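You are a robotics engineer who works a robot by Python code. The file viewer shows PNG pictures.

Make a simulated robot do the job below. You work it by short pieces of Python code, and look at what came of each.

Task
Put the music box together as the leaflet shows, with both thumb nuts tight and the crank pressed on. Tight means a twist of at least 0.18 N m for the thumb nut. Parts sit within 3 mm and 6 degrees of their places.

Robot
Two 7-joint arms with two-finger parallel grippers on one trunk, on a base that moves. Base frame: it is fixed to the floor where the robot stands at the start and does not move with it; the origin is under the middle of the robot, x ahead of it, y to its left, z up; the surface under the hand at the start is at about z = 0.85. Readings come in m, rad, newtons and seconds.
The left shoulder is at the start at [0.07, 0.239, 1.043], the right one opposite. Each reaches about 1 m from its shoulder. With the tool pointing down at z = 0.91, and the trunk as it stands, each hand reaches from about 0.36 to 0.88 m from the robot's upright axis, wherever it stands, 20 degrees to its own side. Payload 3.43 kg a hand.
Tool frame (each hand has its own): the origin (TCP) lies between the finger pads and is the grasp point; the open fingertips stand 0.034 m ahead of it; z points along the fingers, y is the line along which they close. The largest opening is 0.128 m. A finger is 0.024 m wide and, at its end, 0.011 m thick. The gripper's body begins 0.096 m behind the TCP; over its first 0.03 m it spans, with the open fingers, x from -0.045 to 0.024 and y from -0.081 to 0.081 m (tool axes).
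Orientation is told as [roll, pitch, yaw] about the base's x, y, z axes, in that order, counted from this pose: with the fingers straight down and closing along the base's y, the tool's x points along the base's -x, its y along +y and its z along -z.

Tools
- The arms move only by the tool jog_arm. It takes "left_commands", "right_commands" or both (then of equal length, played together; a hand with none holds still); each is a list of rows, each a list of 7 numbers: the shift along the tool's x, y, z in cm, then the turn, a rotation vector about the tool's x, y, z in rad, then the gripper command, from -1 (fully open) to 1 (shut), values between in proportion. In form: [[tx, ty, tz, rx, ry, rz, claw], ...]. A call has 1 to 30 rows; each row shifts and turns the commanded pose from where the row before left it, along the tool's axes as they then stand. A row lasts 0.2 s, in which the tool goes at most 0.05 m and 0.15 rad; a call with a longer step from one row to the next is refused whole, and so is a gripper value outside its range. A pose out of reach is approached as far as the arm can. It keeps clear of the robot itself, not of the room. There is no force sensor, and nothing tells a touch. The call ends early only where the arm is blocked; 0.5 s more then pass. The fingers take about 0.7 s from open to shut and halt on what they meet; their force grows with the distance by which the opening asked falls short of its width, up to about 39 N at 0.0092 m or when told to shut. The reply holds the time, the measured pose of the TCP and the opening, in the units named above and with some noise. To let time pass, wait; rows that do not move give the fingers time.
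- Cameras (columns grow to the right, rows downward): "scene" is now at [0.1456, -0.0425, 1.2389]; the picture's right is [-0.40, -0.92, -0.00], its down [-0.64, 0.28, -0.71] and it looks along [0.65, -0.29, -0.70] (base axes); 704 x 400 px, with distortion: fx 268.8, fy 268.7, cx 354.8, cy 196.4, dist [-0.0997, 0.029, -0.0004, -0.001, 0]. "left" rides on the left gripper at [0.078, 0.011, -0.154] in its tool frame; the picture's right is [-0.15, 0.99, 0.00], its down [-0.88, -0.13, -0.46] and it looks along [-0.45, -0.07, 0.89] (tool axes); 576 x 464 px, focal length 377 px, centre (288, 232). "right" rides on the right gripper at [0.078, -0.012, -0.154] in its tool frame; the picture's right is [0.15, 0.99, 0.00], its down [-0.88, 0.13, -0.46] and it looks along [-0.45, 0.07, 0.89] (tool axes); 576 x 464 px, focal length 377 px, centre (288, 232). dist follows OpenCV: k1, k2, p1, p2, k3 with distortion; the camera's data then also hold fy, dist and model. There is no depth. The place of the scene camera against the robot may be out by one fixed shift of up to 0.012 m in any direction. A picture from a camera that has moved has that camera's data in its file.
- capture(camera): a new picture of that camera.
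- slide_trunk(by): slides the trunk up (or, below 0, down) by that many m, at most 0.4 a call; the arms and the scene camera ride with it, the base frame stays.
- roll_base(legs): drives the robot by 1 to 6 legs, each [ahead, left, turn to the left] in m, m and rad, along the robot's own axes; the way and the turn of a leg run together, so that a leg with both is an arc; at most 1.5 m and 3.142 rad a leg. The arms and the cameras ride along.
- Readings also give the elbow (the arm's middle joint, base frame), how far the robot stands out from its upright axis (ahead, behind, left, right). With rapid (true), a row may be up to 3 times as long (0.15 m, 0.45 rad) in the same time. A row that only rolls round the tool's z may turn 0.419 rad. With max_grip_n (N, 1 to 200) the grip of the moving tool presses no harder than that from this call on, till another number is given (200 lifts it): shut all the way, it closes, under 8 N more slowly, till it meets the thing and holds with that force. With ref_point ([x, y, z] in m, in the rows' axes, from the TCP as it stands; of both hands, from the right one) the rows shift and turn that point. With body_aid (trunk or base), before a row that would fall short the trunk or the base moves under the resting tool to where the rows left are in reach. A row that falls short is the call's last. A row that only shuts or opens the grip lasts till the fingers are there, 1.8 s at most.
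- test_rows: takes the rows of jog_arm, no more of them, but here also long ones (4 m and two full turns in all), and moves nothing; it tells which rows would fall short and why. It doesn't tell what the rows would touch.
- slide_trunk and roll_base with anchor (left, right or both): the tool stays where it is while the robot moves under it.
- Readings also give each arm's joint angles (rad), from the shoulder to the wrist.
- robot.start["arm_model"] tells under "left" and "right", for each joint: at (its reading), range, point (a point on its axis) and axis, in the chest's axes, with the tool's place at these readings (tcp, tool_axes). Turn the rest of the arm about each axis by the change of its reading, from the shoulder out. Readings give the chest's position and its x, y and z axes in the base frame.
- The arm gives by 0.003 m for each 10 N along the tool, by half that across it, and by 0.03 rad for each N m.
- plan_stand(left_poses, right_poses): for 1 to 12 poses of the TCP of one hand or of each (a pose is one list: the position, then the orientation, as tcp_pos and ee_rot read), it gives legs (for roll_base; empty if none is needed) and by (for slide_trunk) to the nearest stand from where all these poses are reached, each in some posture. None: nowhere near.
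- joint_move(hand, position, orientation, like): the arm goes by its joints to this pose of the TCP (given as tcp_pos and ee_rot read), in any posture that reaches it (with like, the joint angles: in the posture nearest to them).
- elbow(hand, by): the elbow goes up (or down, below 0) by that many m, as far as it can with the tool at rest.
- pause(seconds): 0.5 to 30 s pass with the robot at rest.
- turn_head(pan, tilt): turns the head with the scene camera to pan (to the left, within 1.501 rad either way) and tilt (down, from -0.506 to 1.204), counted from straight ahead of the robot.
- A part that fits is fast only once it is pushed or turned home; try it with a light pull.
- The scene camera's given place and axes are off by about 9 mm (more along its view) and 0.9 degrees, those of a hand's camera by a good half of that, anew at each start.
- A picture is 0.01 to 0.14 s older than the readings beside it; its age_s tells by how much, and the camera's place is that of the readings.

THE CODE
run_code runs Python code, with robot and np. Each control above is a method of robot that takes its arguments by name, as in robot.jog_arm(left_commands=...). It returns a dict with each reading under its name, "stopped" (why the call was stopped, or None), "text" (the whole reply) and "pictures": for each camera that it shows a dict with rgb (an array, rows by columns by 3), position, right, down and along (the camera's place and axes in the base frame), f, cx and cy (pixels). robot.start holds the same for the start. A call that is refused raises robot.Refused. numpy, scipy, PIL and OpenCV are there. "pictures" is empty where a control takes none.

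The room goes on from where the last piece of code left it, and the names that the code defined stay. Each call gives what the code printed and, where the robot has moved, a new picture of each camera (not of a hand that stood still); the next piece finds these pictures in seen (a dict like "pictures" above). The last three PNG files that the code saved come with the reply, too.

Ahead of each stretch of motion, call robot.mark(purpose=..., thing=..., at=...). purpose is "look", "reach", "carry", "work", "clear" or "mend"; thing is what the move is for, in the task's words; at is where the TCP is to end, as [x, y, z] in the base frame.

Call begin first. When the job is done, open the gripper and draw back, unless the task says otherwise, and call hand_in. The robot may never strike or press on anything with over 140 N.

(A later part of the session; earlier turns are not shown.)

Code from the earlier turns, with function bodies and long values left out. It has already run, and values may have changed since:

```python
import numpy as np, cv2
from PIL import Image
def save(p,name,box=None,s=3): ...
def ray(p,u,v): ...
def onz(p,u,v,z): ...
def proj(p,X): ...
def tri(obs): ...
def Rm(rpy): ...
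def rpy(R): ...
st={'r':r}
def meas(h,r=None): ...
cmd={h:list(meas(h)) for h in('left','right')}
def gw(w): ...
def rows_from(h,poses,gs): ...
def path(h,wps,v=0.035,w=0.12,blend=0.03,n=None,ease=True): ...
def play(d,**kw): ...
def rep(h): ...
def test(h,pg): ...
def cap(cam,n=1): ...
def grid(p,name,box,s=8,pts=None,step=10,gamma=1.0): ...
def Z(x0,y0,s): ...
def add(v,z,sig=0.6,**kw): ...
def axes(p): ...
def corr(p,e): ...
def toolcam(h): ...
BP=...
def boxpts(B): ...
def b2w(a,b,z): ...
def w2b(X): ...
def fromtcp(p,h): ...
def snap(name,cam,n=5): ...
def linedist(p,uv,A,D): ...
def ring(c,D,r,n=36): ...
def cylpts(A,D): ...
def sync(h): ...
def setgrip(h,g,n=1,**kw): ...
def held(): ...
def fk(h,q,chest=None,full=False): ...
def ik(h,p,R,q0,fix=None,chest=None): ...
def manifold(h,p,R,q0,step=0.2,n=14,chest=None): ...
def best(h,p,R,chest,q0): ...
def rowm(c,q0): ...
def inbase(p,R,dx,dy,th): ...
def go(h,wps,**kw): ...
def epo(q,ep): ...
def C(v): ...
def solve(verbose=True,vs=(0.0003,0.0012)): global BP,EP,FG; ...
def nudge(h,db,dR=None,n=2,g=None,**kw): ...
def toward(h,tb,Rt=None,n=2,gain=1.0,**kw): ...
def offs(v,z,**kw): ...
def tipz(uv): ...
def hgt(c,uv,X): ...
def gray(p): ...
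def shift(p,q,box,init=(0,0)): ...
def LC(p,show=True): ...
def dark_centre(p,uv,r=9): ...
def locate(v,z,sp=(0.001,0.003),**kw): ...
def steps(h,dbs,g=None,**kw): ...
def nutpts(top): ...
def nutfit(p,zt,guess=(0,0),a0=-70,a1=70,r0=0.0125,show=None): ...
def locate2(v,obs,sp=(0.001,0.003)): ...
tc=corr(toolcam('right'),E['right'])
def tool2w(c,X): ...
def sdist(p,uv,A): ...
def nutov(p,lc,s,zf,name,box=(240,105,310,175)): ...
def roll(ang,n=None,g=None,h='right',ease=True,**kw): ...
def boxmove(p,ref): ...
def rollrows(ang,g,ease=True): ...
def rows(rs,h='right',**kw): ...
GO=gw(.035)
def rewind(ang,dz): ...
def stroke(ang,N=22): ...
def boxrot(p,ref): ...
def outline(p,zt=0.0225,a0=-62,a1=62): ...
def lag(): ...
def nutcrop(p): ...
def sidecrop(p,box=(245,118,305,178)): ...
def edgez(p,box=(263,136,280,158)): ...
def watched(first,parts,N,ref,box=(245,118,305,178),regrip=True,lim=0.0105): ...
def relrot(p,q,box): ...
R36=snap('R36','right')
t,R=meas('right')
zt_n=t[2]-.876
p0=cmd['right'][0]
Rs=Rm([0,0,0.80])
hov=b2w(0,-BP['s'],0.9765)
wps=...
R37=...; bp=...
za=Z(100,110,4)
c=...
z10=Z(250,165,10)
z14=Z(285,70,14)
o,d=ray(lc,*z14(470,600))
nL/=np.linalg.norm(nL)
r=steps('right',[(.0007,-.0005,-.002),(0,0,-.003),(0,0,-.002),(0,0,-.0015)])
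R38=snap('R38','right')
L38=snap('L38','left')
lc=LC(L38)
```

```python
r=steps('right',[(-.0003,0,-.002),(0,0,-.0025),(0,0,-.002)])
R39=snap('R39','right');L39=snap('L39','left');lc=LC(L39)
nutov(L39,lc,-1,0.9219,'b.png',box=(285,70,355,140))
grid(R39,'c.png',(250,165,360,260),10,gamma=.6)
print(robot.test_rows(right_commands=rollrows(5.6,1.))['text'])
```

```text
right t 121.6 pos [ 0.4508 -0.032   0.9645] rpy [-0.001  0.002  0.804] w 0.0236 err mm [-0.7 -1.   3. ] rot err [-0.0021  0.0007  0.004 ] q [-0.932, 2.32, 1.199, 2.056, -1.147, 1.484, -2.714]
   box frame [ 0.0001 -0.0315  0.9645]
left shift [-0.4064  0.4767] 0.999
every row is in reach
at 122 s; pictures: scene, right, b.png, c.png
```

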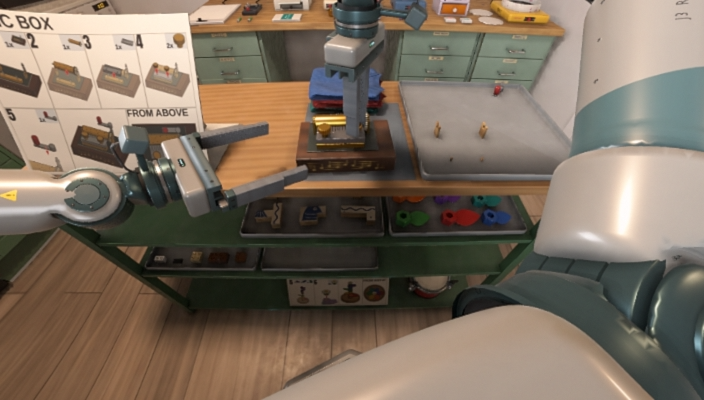

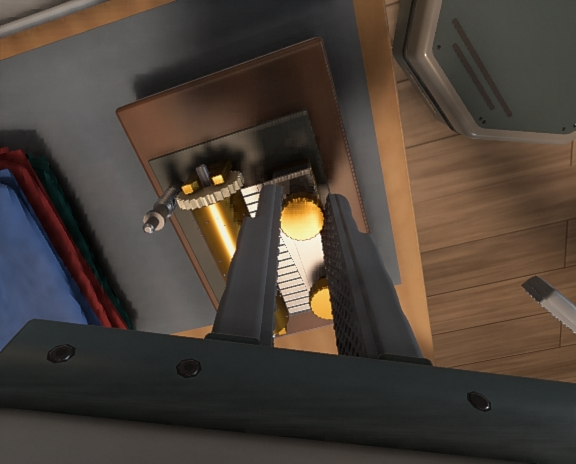

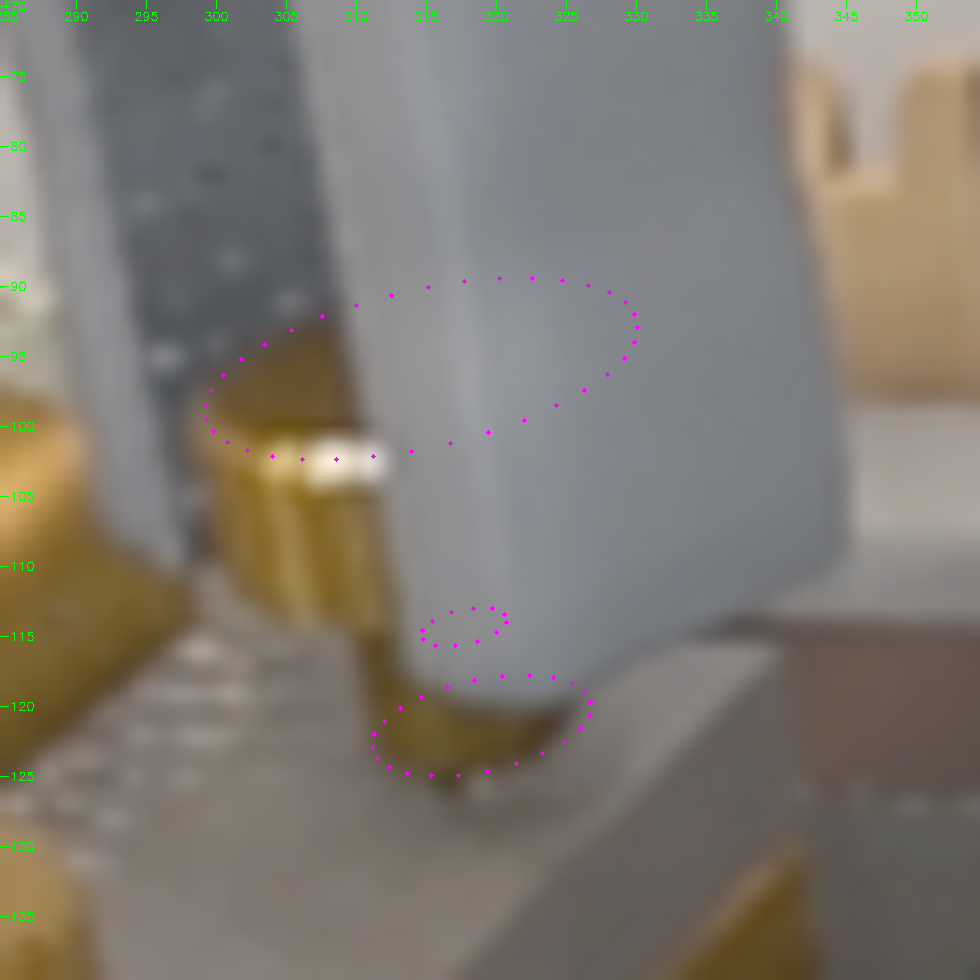

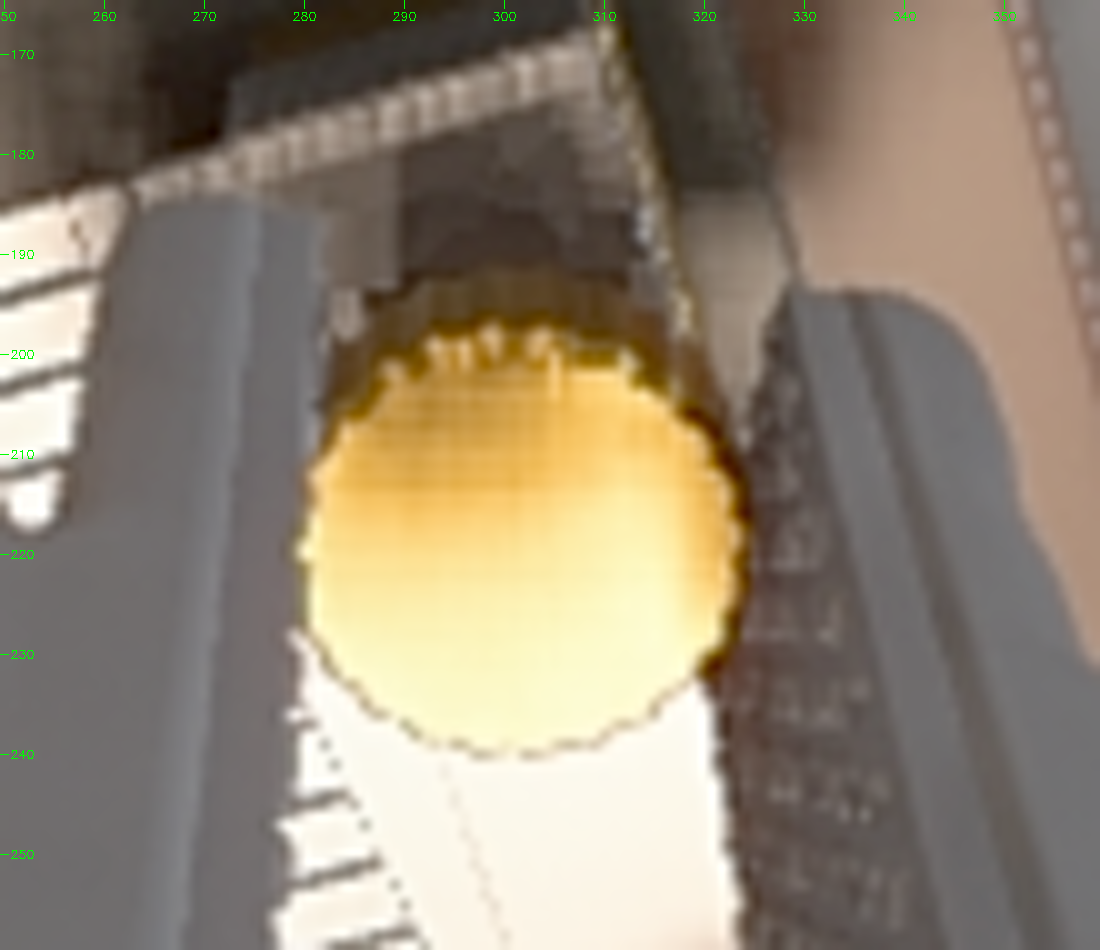

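```python
robot.mark(purpose="work", thing="thumb nut", at=b2w(0,-BP['s'],0.9625).tolist())
r=rows([[0,0,0.1,0,0,0,1.]]+rollrows(5.6,1.))
L40=snap('L40','left');R40=snap('R40','right');lc=LC(L40);print(boxmove(L40,L39))
nutov(L40,lc,-1,0.9219,'b.png',box=(285,70,355,140))
grid(R40,'a.png',(250,165,360,260),10,gamma=.6)
```

```text
right t 125.4 pos [ 0.4516 -0.032   0.9646] rpy [-0.003  0.005  1.488] w 0.0236 err mm [ 0.1 -1.   4.1] rot err [-0.0052 -0.0026  0.0048] q [-0.576, 2.524, 0.665, 2.054, -0.93, 1.127, 2.667]
left shift [-0.0749  0.3452] 0.998
[array([ 0.34, -0.07], dtype=float32), array([0.15, 0.09], dtype=float32), array([ 0.24, -0.36], dtype=float32), array([-0.17,  0.28], dtype=float32)]
at 125 s; pictures: scene, right, b.png, a.png
```

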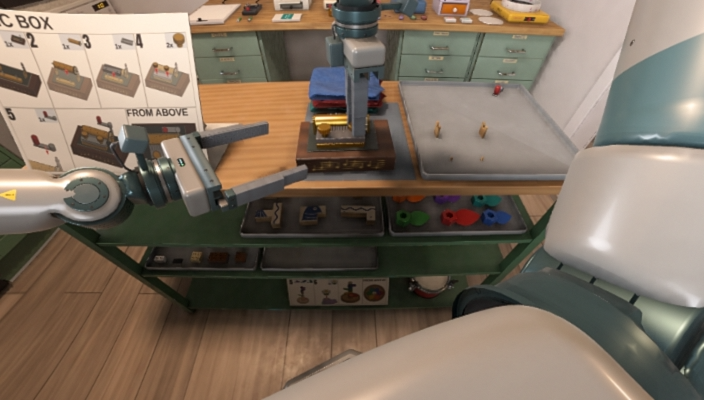

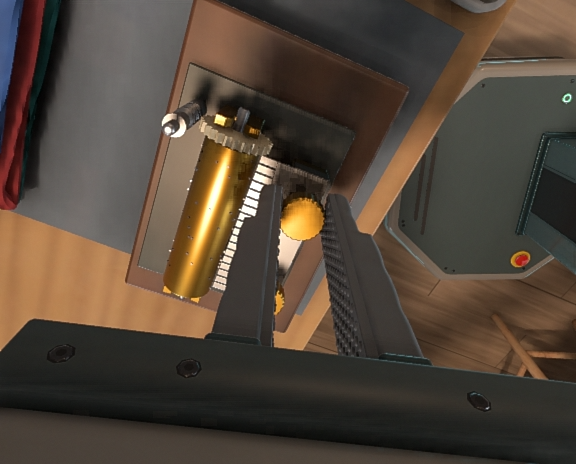

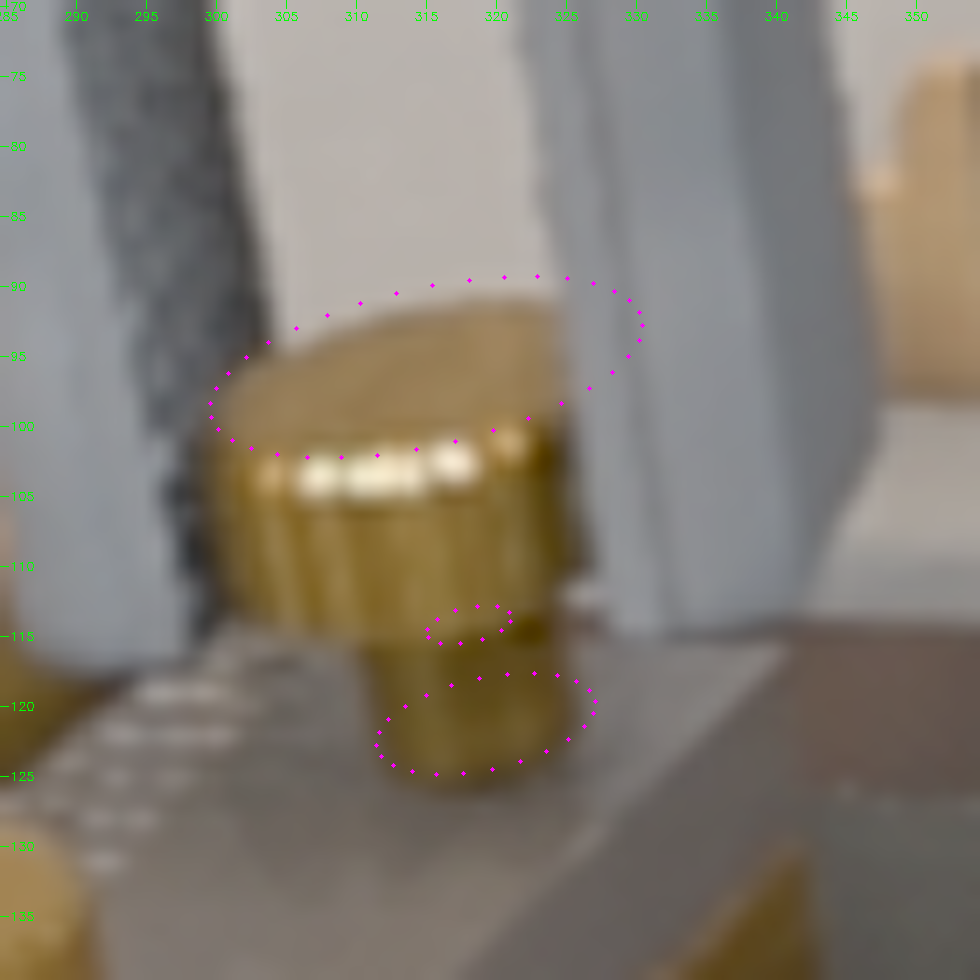

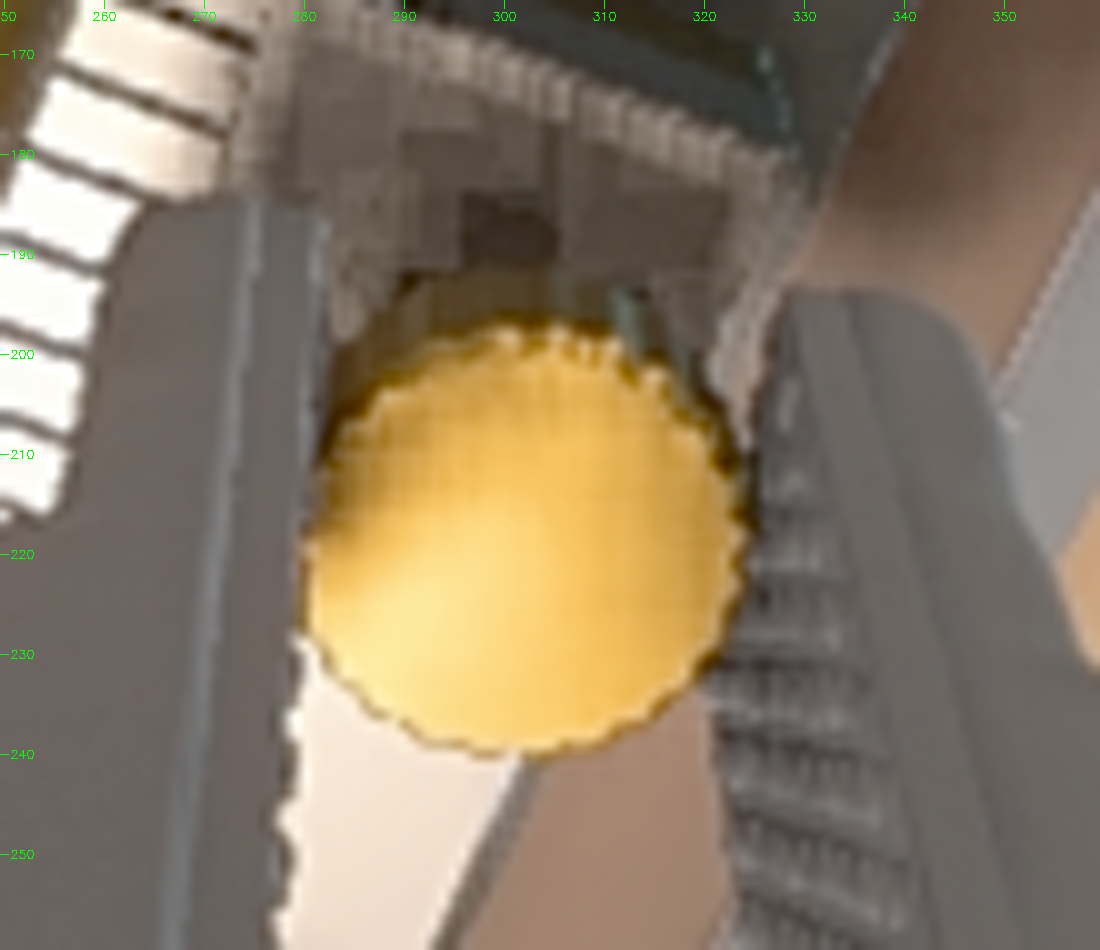

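```python
def edgez2(ref,p,box):
    s1,_=shift(ref,p,(285,205,345,290));s0,_=shift(ref,p,(355,115,410,175))
    g=gray(p);g0=gray(ref);x0,y0,x1,y1=box
    a=g0[y0-6:y1+6,x0:x1].mean(1);b=g[y0-6:y1+6,x0:x1].mean(1);ds=np.arange(-1,5,.02);ys=np.arange(6,len(a)-6)
    cc=[np.corrcoef(a[ys],np.interp(ys+d,np.arange(len(b)),b))[0,1] for d in ds]
    return round(float(ds[np.argmax(cc)]-(s0[1]+s1[1])/2),2)
log=[]
for dz in(0.0015,-0.0007,-0.0007):
    r=rewind(5.6,dz)
    Rx=cap('right',3);f=nutfit(Rx,0.0225,a0=-80,a1=80);print('centre',(f*1000).round(1))
    if np.abs(f[:2]).max()>0.0025: break
    r=stroke(5.6,N=14)
    Lx=cap('left',5);Rx=cap('right',4);log.append((Lx,Rx));b=boxrot(Lx,L40)
    print('>> lag',round(lag(),4),'box',round(b[1],2),'nut down px',edgez2(L40,Lx,(306,86,322,118)))
    if b[1]>1.5 or lag()>0.0105: break
Image.fromarray(np.vstack([np.hstack([nutcrop(R) for L_,R in log]),np.hstack([sidecrop(L_,(288,78,348,138)) for L_,R in log])])).save('a.png')
```

```text
right t 129.5 pos [ 0.4527 -0.0291  0.963 ] rpy [0.005 0.002 0.806] w 0.035 err mm [1.2 1.9 1. ] rot err [0.002 0.005 0.006] q [-0.955, 2.314, 1.222, 2.059, -1.155, 1.492, -2.709]
centre [-1.2 -0.3 12.4]
right t 134.2 pos [ 0.4507 -0.0309  0.9627] rpy [0.003 0.002 1.48 ] w 0.0244 err mm [-0.8  0.1  0.7] rot err [-0.0017  0.0032 -0.0032] q [-0.579, 2.519, 0.667, 2.059, -0.93, 1.122, 2.679]
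>> lag -0.0032 box 0.75 nut down px 0.66
right t 138.3 pos [ 0.452  -0.0304  0.9621] rpy [0.001 0.001 0.803] w 0.0353 err mm [0.5 0.6 0.8] rot err [-0.      0.0014  0.003 ] q [-0.946, 2.314, 1.208, 2.059, -1.155, 1.485, -2.71]
centre [-1.8  1.1 12.5]
right t 143.0 pos [ 0.4518 -0.0308  0.9611] rpy [-0.003  0.002  1.482] w 0.0242 err mm [ 0.3  0.2 -0.2] rot err [-0.0023 -0.0028 -0.0012] q [-0.606, 2.492, 0.716, 2.063, -0.965, 1.157, 2.709]
>> lag -0.0012 box 0.77 nut down px 1.53
right t 147.1 pos [ 0.4516 -0.0307  0.9606] rpy [0.005 0.    0.806] w 0.0353 err mm [0.1 0.3 0. ] rot err [0.0035 0.0036 0.006 ] q [-0.963, 2.309, 1.229, 2.061, -1.162, 1.494, -2.707]
centre [-2.5  0.9 12.5]
right t 151.8 pos [ 0.4508 -0.0311  0.9602] rpy [0.002 0.003 1.485] w 0.0241 err mm [-0.7 -0.1 -0.4] rot err [-0.0028  0.0023  0.0018] q [-0.595, 2.508, 0.686, 2.061, -0.949, 1.136, 2.69]
>> lag 0.0018 box 0.86 nut down px 2.6
at 152 s; pictures: scene, right, a.png
```

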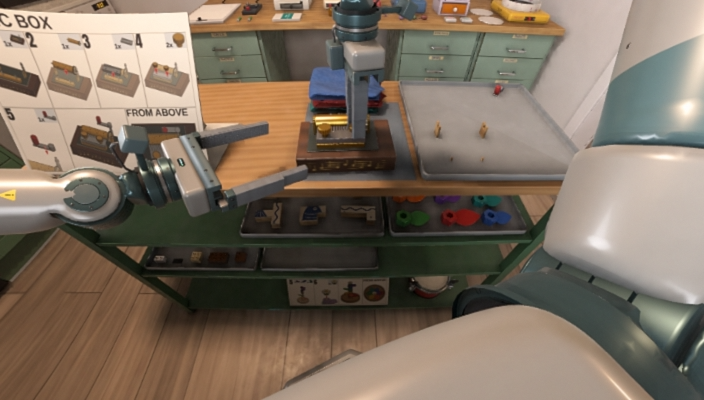

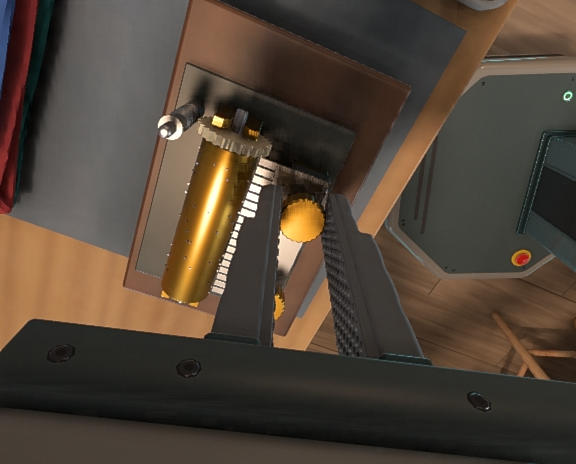

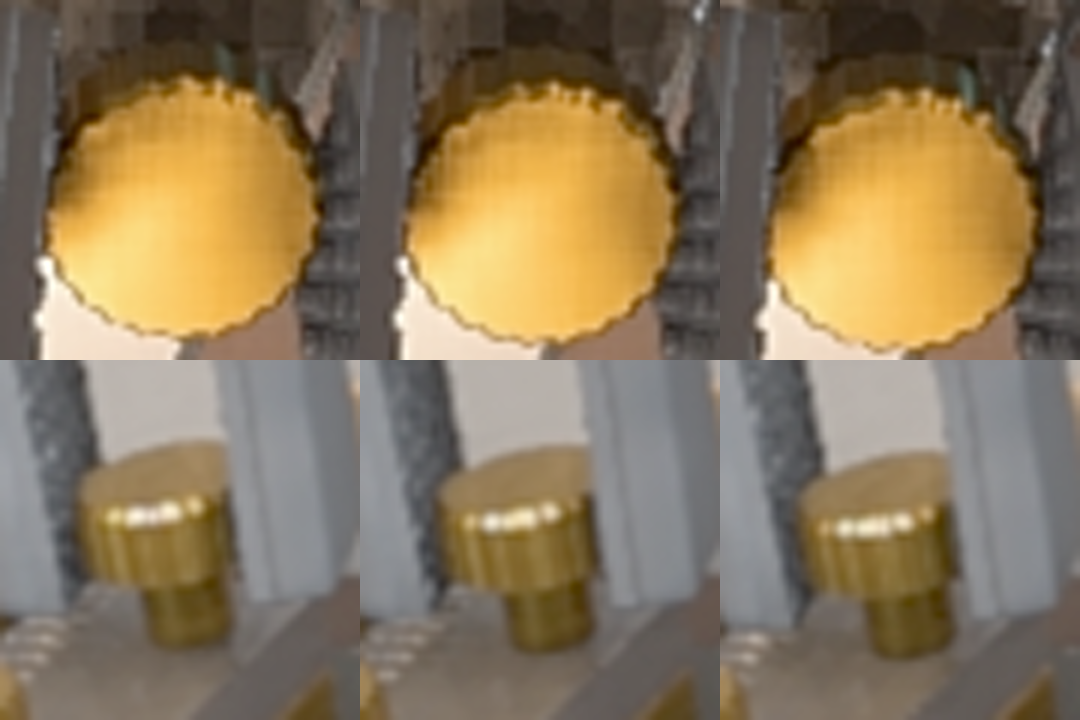

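```python
L41=log[-1][0]
r=rewind(5.6,0.0015)
Rx=cap('right',4);t,R=meas('right');f=nutfit(Rx,t[2]-0.9407,a0=-80,a1=80);print('centre',(f*1000).round(1))
if np.hypot(*f[:2])>0.0009: r=rows([[f[0]*80,f[1]*80,0,0,0,0,GO]])
r=stroke(2.6,N=28)
log=[];done=2.6
for a in(0.45,0.4,0.35,0.35,0.3,None):
    Lx=cap('left',4);Rx=cap('right',4);b=boxrot(Lx,L41);log.append((Lx,Rx));print('>>',round(done,2),'lag',round(lag(),4),'w',st['r']['right_grip_width'],'box',round(b[1],2))
    if b[1]>1.5 or lag()>0.0125 or a is None: break
    r=rows([[0,0,0,0,0,a/2,1.]]*2);done+=a
Image.fromarray(np.vstack([np.hstack([nutcrop(R) for L_,R in log]),np.hstack([sidecrop(L_,(288,78,348,138)) for L_,R in log])])).save('a.png')
```

```text
right t 156.0 pos [ 0.4506 -0.0302  0.9627] rpy [ 0.004 -0.001  0.8  ] w 0.035 err mm [-0.9  0.8  0.6] rot err [0.0035 0.0022 0.    ] q [-0.979, 2.306, 1.255, 2.061, -1.168, 1.511, -2.695]
centre [-0.8  0.1 12.4]
right t 158.8 pos [ 0.4512 -0.0297  0.9621] rpy [ 0.     0.003 -1.8  ] w 0.0237 err mm [-0.3  1.3  0. ] rot err [ 0.0029 -0.0007  0.    ] q [-0.674, 2.44, 0.819, 2.059, -1.014, 1.23, -0.243]
>> 2.6 lag 0.0 w 0.0237 box 0.68
right t 159.8 pos [ 0.4516 -0.0299  0.9621] rpy [-0.002  0.003 -2.248] w 0.0237 err mm [0.1 1.1 0. ] rot err [ 0.0036 -0.0003  0.002 ] q [-0.712, 2.414, 0.878, 2.058, -1.04, 1.271, 0.232]
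>> 3.05 lag 0.002 w 0.0237 box 0.37
right t 160.8 pos [ 0.4517 -0.0289  0.9627] rpy [-0.002 -0.001 -2.643] w 0.0237 err mm [0.2 2.1 0.6] rot err [0.0013 0.0018 0.007 ] q [-0.703, 2.419, 0.864, 2.058, -1.035, 1.262, 0.62]
>> 3.45 lag 0.007 w 0.0237 box 0.45
right t 161.6 pos [ 0.4519 -0.0292  0.9626] rpy [-0.001 -0.002 -2.991] w 0.0236 err mm [0.4 1.8 0.5] rot err [0.0007 0.0021 0.009 ] q [-0.705, 2.419, 0.866, 2.054, -1.033, 1.265, 0.965]
>> 3.8 lag 0.009 w 0.0236 box 0.44
right t 162.6 pos [ 0.4512 -0.0308  0.9625] rpy [ 0.001 -0.001  2.943] w 0.0236 err mm [-0.3  0.2  0.4] rot err [-0.0008  0.0012  0.0098] q [-0.705, 2.417, 0.867, 2.058, -1.037, 1.265, 1.318]
>> 4.15 lag 0.0098 w 0.0236 box 0.2
right t 163.4 pos [ 0.451  -0.0311  0.9625] rpy [-0.004 -0.001  2.646] w 0.0236 err mm [-0.5 -0.1  0.4] rot err [ 0.004  -0.001   0.0128] q [-0.67, 2.44, 0.815, 2.059, -1.014, 1.229, 1.592]
>> 4.45 lag 0.0128 w 0.0236 box 0.31
at 163 s; pictures: scene, right
```

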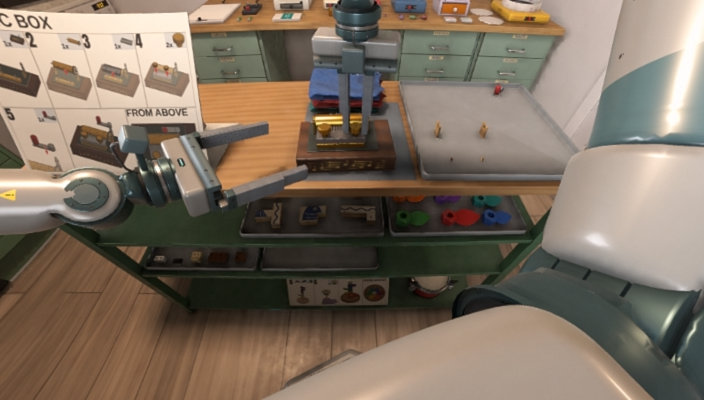

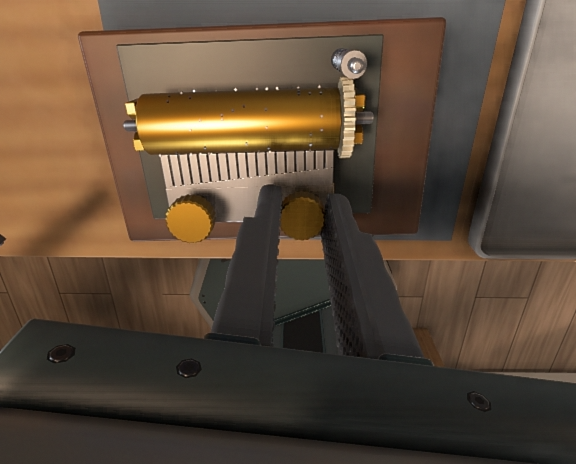

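```python
Image.fromarray(np.vstack([np.hstack([nutcrop(R) for L_,R in log[i:i+3]]) for i in(0,3)])).save('b.png')
Ra=cap('right',6);l0=lag()
robot.mark(purpose="clear", thing="thumb nut", at=meas('right')[0].tolist())
r=rows([[0,0,0,0,0,0,GO]])
R42=snap('R42','right',6);print('lag',l0,'->',lag(),'spring-back from pictures',relrot(Ra,R42,(70,10,480,260)))
grid(R42,'a.png',(70,5,460,255),3,gamma=.7,step=20,pts=proj(C('R42'),np.array(list(bp.values()))))
grid(R42,'c.png',(320,35,400,135),10,gamma=.7,step=10)
```

```text
right t 164.0 pos [ 0.451  -0.0293  0.9619] rpy [0.005 0.    2.636] w 0.0349 err mm [-0.5  1.7 -0.2] rot err [-0.0044  0.0024  0.0028] q [-0.67, 2.447, 0.812, 2.058, -1.011, 1.23, 1.604]
lag 0.012812674666166894 -> 0.0028146869564666934 spring-back from pictures (np.float64(0.015210439396786958), array([0.0013, 0.    ]), 156)
at 164 s; pictures: scene, right, b.png, a.png, c.png
```

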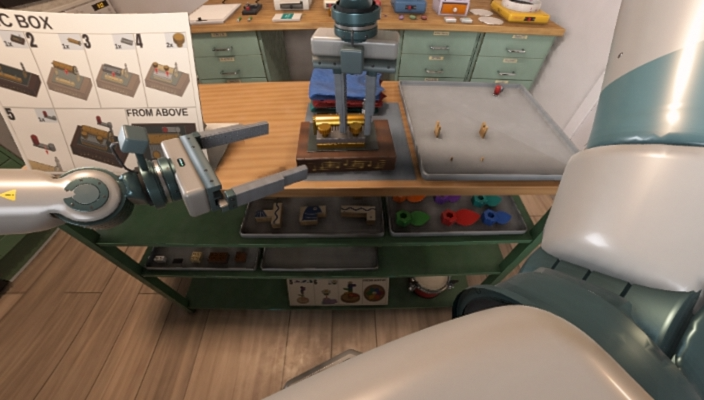

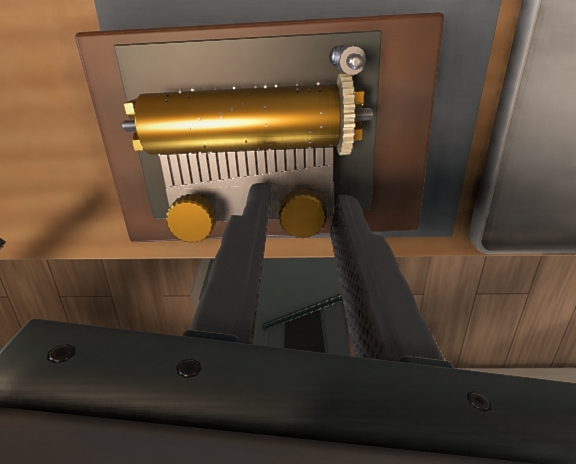

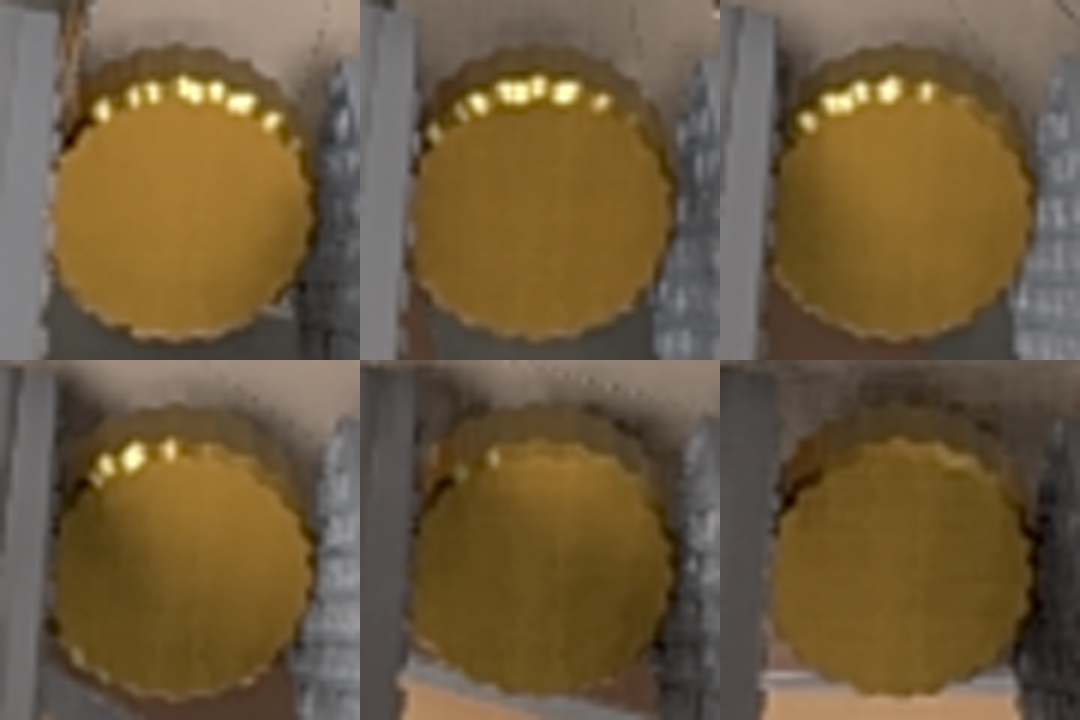

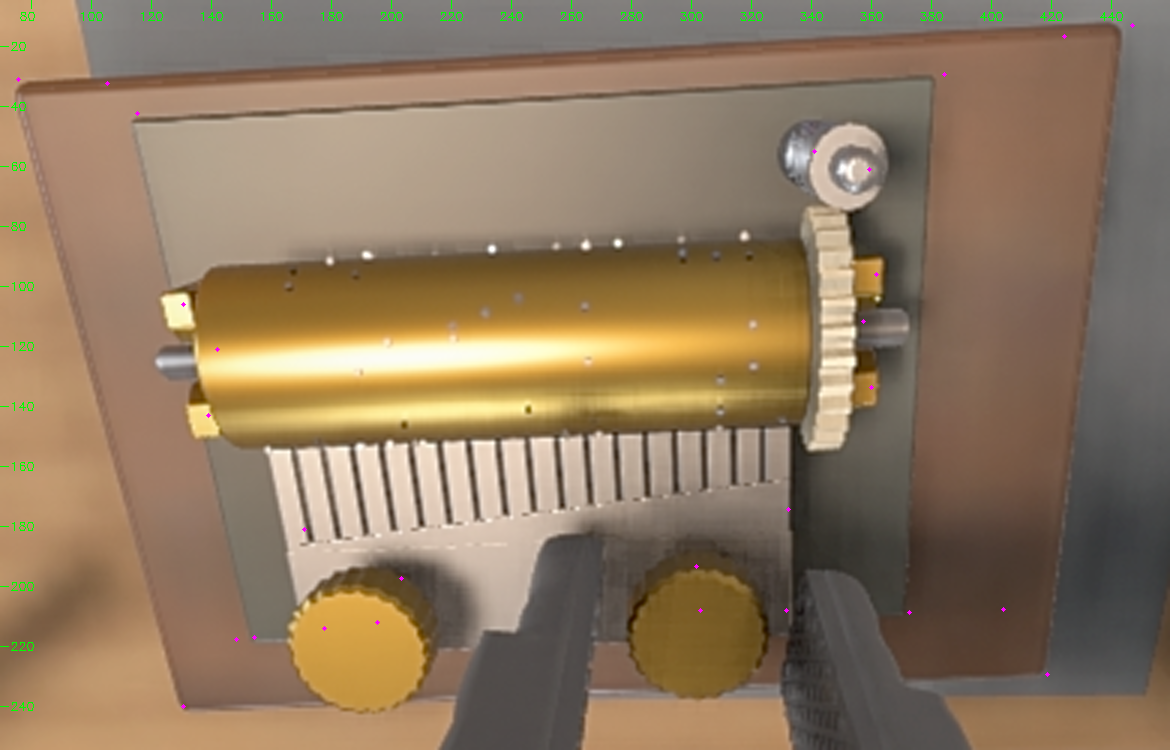

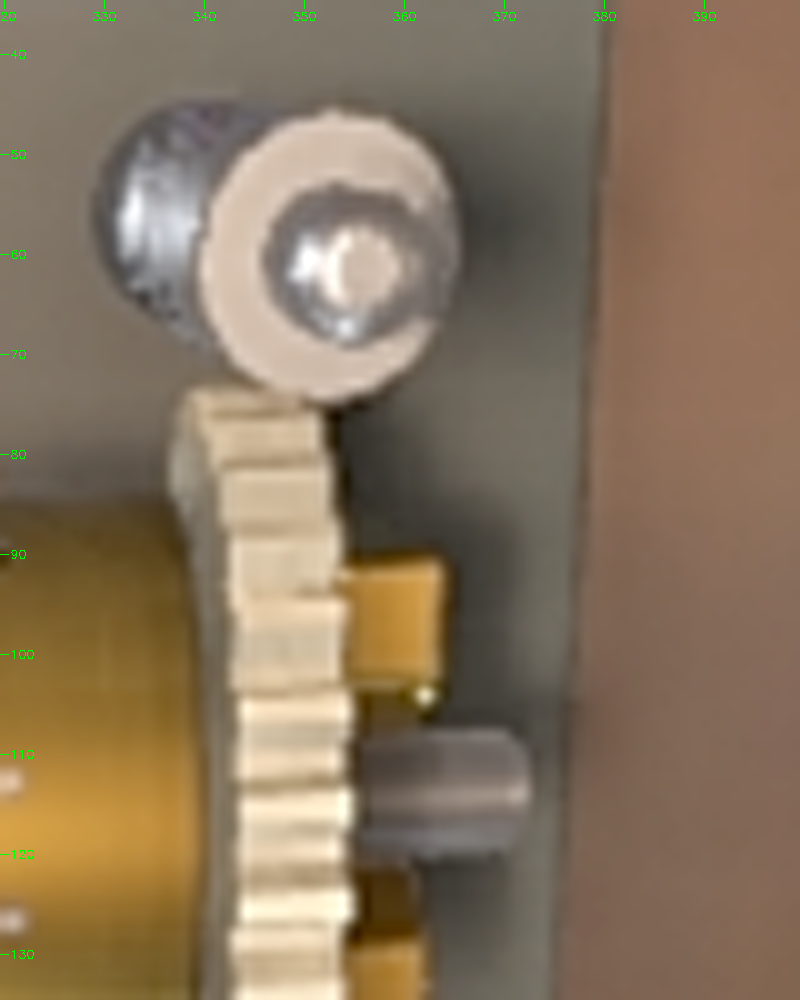

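```python
z9=Z(130,150,9)
print('hub top',tri([(C('R1'),*z9(388,797)),(C('S2'),*Z(335,90,8)(874,100))]))
print('hub top L',tri([(C('R1'),*z9(388,797)),(C('L2'),*Z(295,15,7)(101,128))]))
for n_,xy,zz_ in(('armA',(660,632),.859),('armB',(704,714),.859),('armC',(400,712),.859),('armD',(425,802),.859),('rim1',(285,893),.868),('rim2',(715,1075),.868),('hub',(388,797),.870),('knob',(594,765),.882)):
    X=onz(C('R1'),*z9(*xy),zz_);print(n_,X,w2b(X))
S4=snap('S4','scene',8);L43=snap('L43','left',8)
grid(S4,'a.png',(470,70,530,110),16,step=10)
grid(L43,'b.png',(290,15,335,55),20,step=10)
```

```text
hub top (array([ 0.5917, -0.5565,  0.8677]), [array([0.2, 0.3]), array([0.1, 0.1])])
hub top L (array([ 0.5922, -0.5566,  0.868 ]), [array([-0. ,  0.8]), array([0.5, 0.2])])
armA [ 0.5639 -0.5213  0.859 ] [ 0.2583 -0.4622  0.859 ]
armB [ 0.5759 -0.5145  0.859 ] [ 0.2676 -0.452   0.859 ]
armC [ 0.5821 -0.5575  0.859 ] [ 0.2867 -0.491   0.859 ]
armD [ 0.5962 -0.5537  0.859 ] [ 0.299  -0.4831  0.859 ]
rim1 [ 0.609  -0.5711  0.868 ] [ 0.3165 -0.4957  0.868 ]
rim2 [ 0.6308 -0.5083  0.868 ] [ 0.3179 -0.4292  0.868 ]
hub [ 0.5899 -0.5561  0.87  ] [ 0.2937 -0.4873  0.87  ]
knob [ 0.5738 -0.5252  0.882 ] [ 0.2689 -0.4629  0.882 ]
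at 164 s; pictures: a.png, b.png
```

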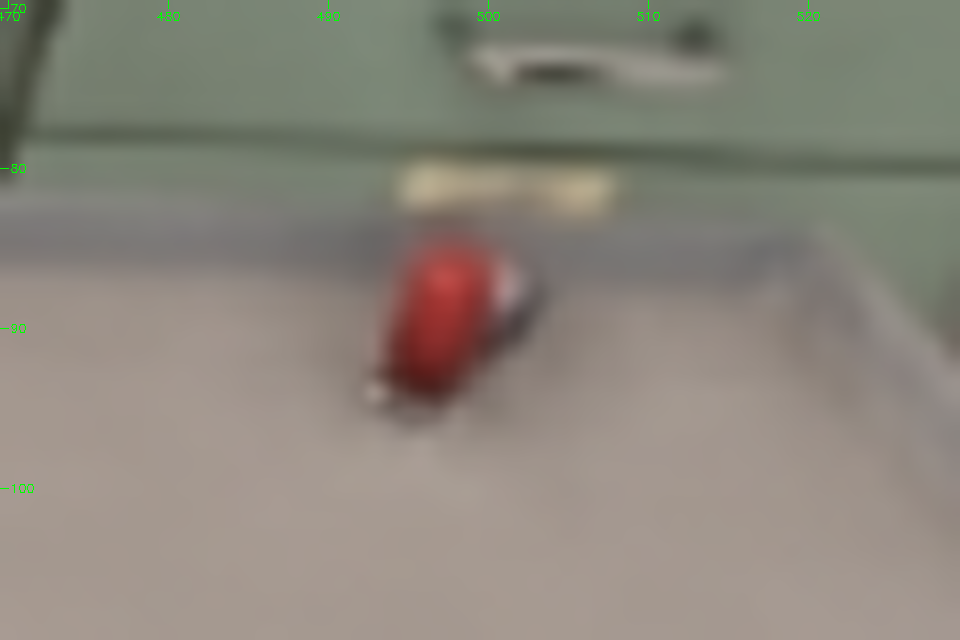

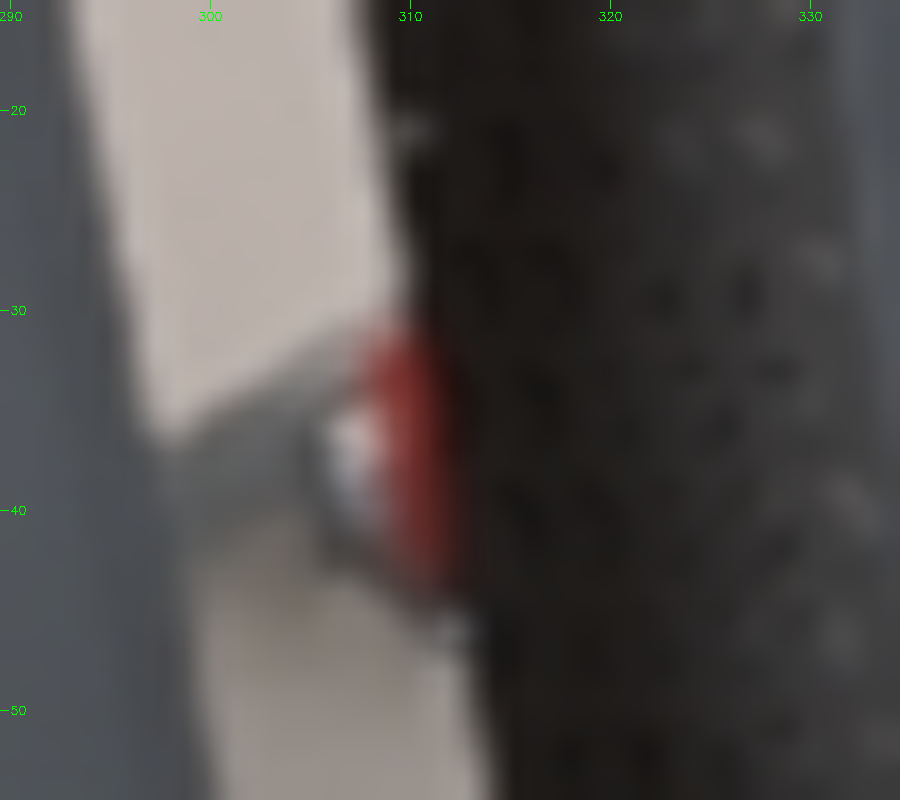

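```python
sync('right');p0=cmd['right'][0];y0=2.636-2*np.pi
hub=np.array([0.5915,-0.5563,0.868]);pk=np.array([hub[0]-.003,hub[1]+.005,0.935]);Rk=Rm([0,0,-1.05])
robot.mark(purpose="reach", thing="crank", at=[pk[0],pk[1],0.893])
wps=[(np.array([p0[0],p0[1],1.015]),Rm([0,0,y0+.25]),GO),(np.array([.52,-.28,1.015]),Rm([0,0,-2.3]),gw(.03)),(np.array([pk[0]-.004,pk[1]+.012,0.98]),Rm([0,0,-1.25]),gw(.026)),(pk,Rk,gw(.026))]
r=go('right',wps,v=0.04,w=0.135,blend=0.022)
if r:
    R44=snap('R44','right',6);L44=snap('L44','left',6);lc=LC(L44)
    grid(R44,'a.png',(240,90,380,260),7,gamma=.7)
    grid(L44,'b.png',(175,60,375,230),6,gamma=.7)
    grid(L44,'c.png',(290,5,345,55),18,step=10)
```

```text
right t 169.6 pos [ 0.5886 -0.5529  0.9344] rpy [ 0.     0.001 -1.051] w 0.0261 err mm [ 0.1 -1.6 -0.6] rot err [ 0.0009  0.0005 -0.001 ] q [-1.087, 2.161, 0.838, 0.553, -1.161, 1.627, -2.506]
left shift [0.5493 0.4896] 0.998
at 170 s; pictures: scene, right, a.png, b.png, c.png
```

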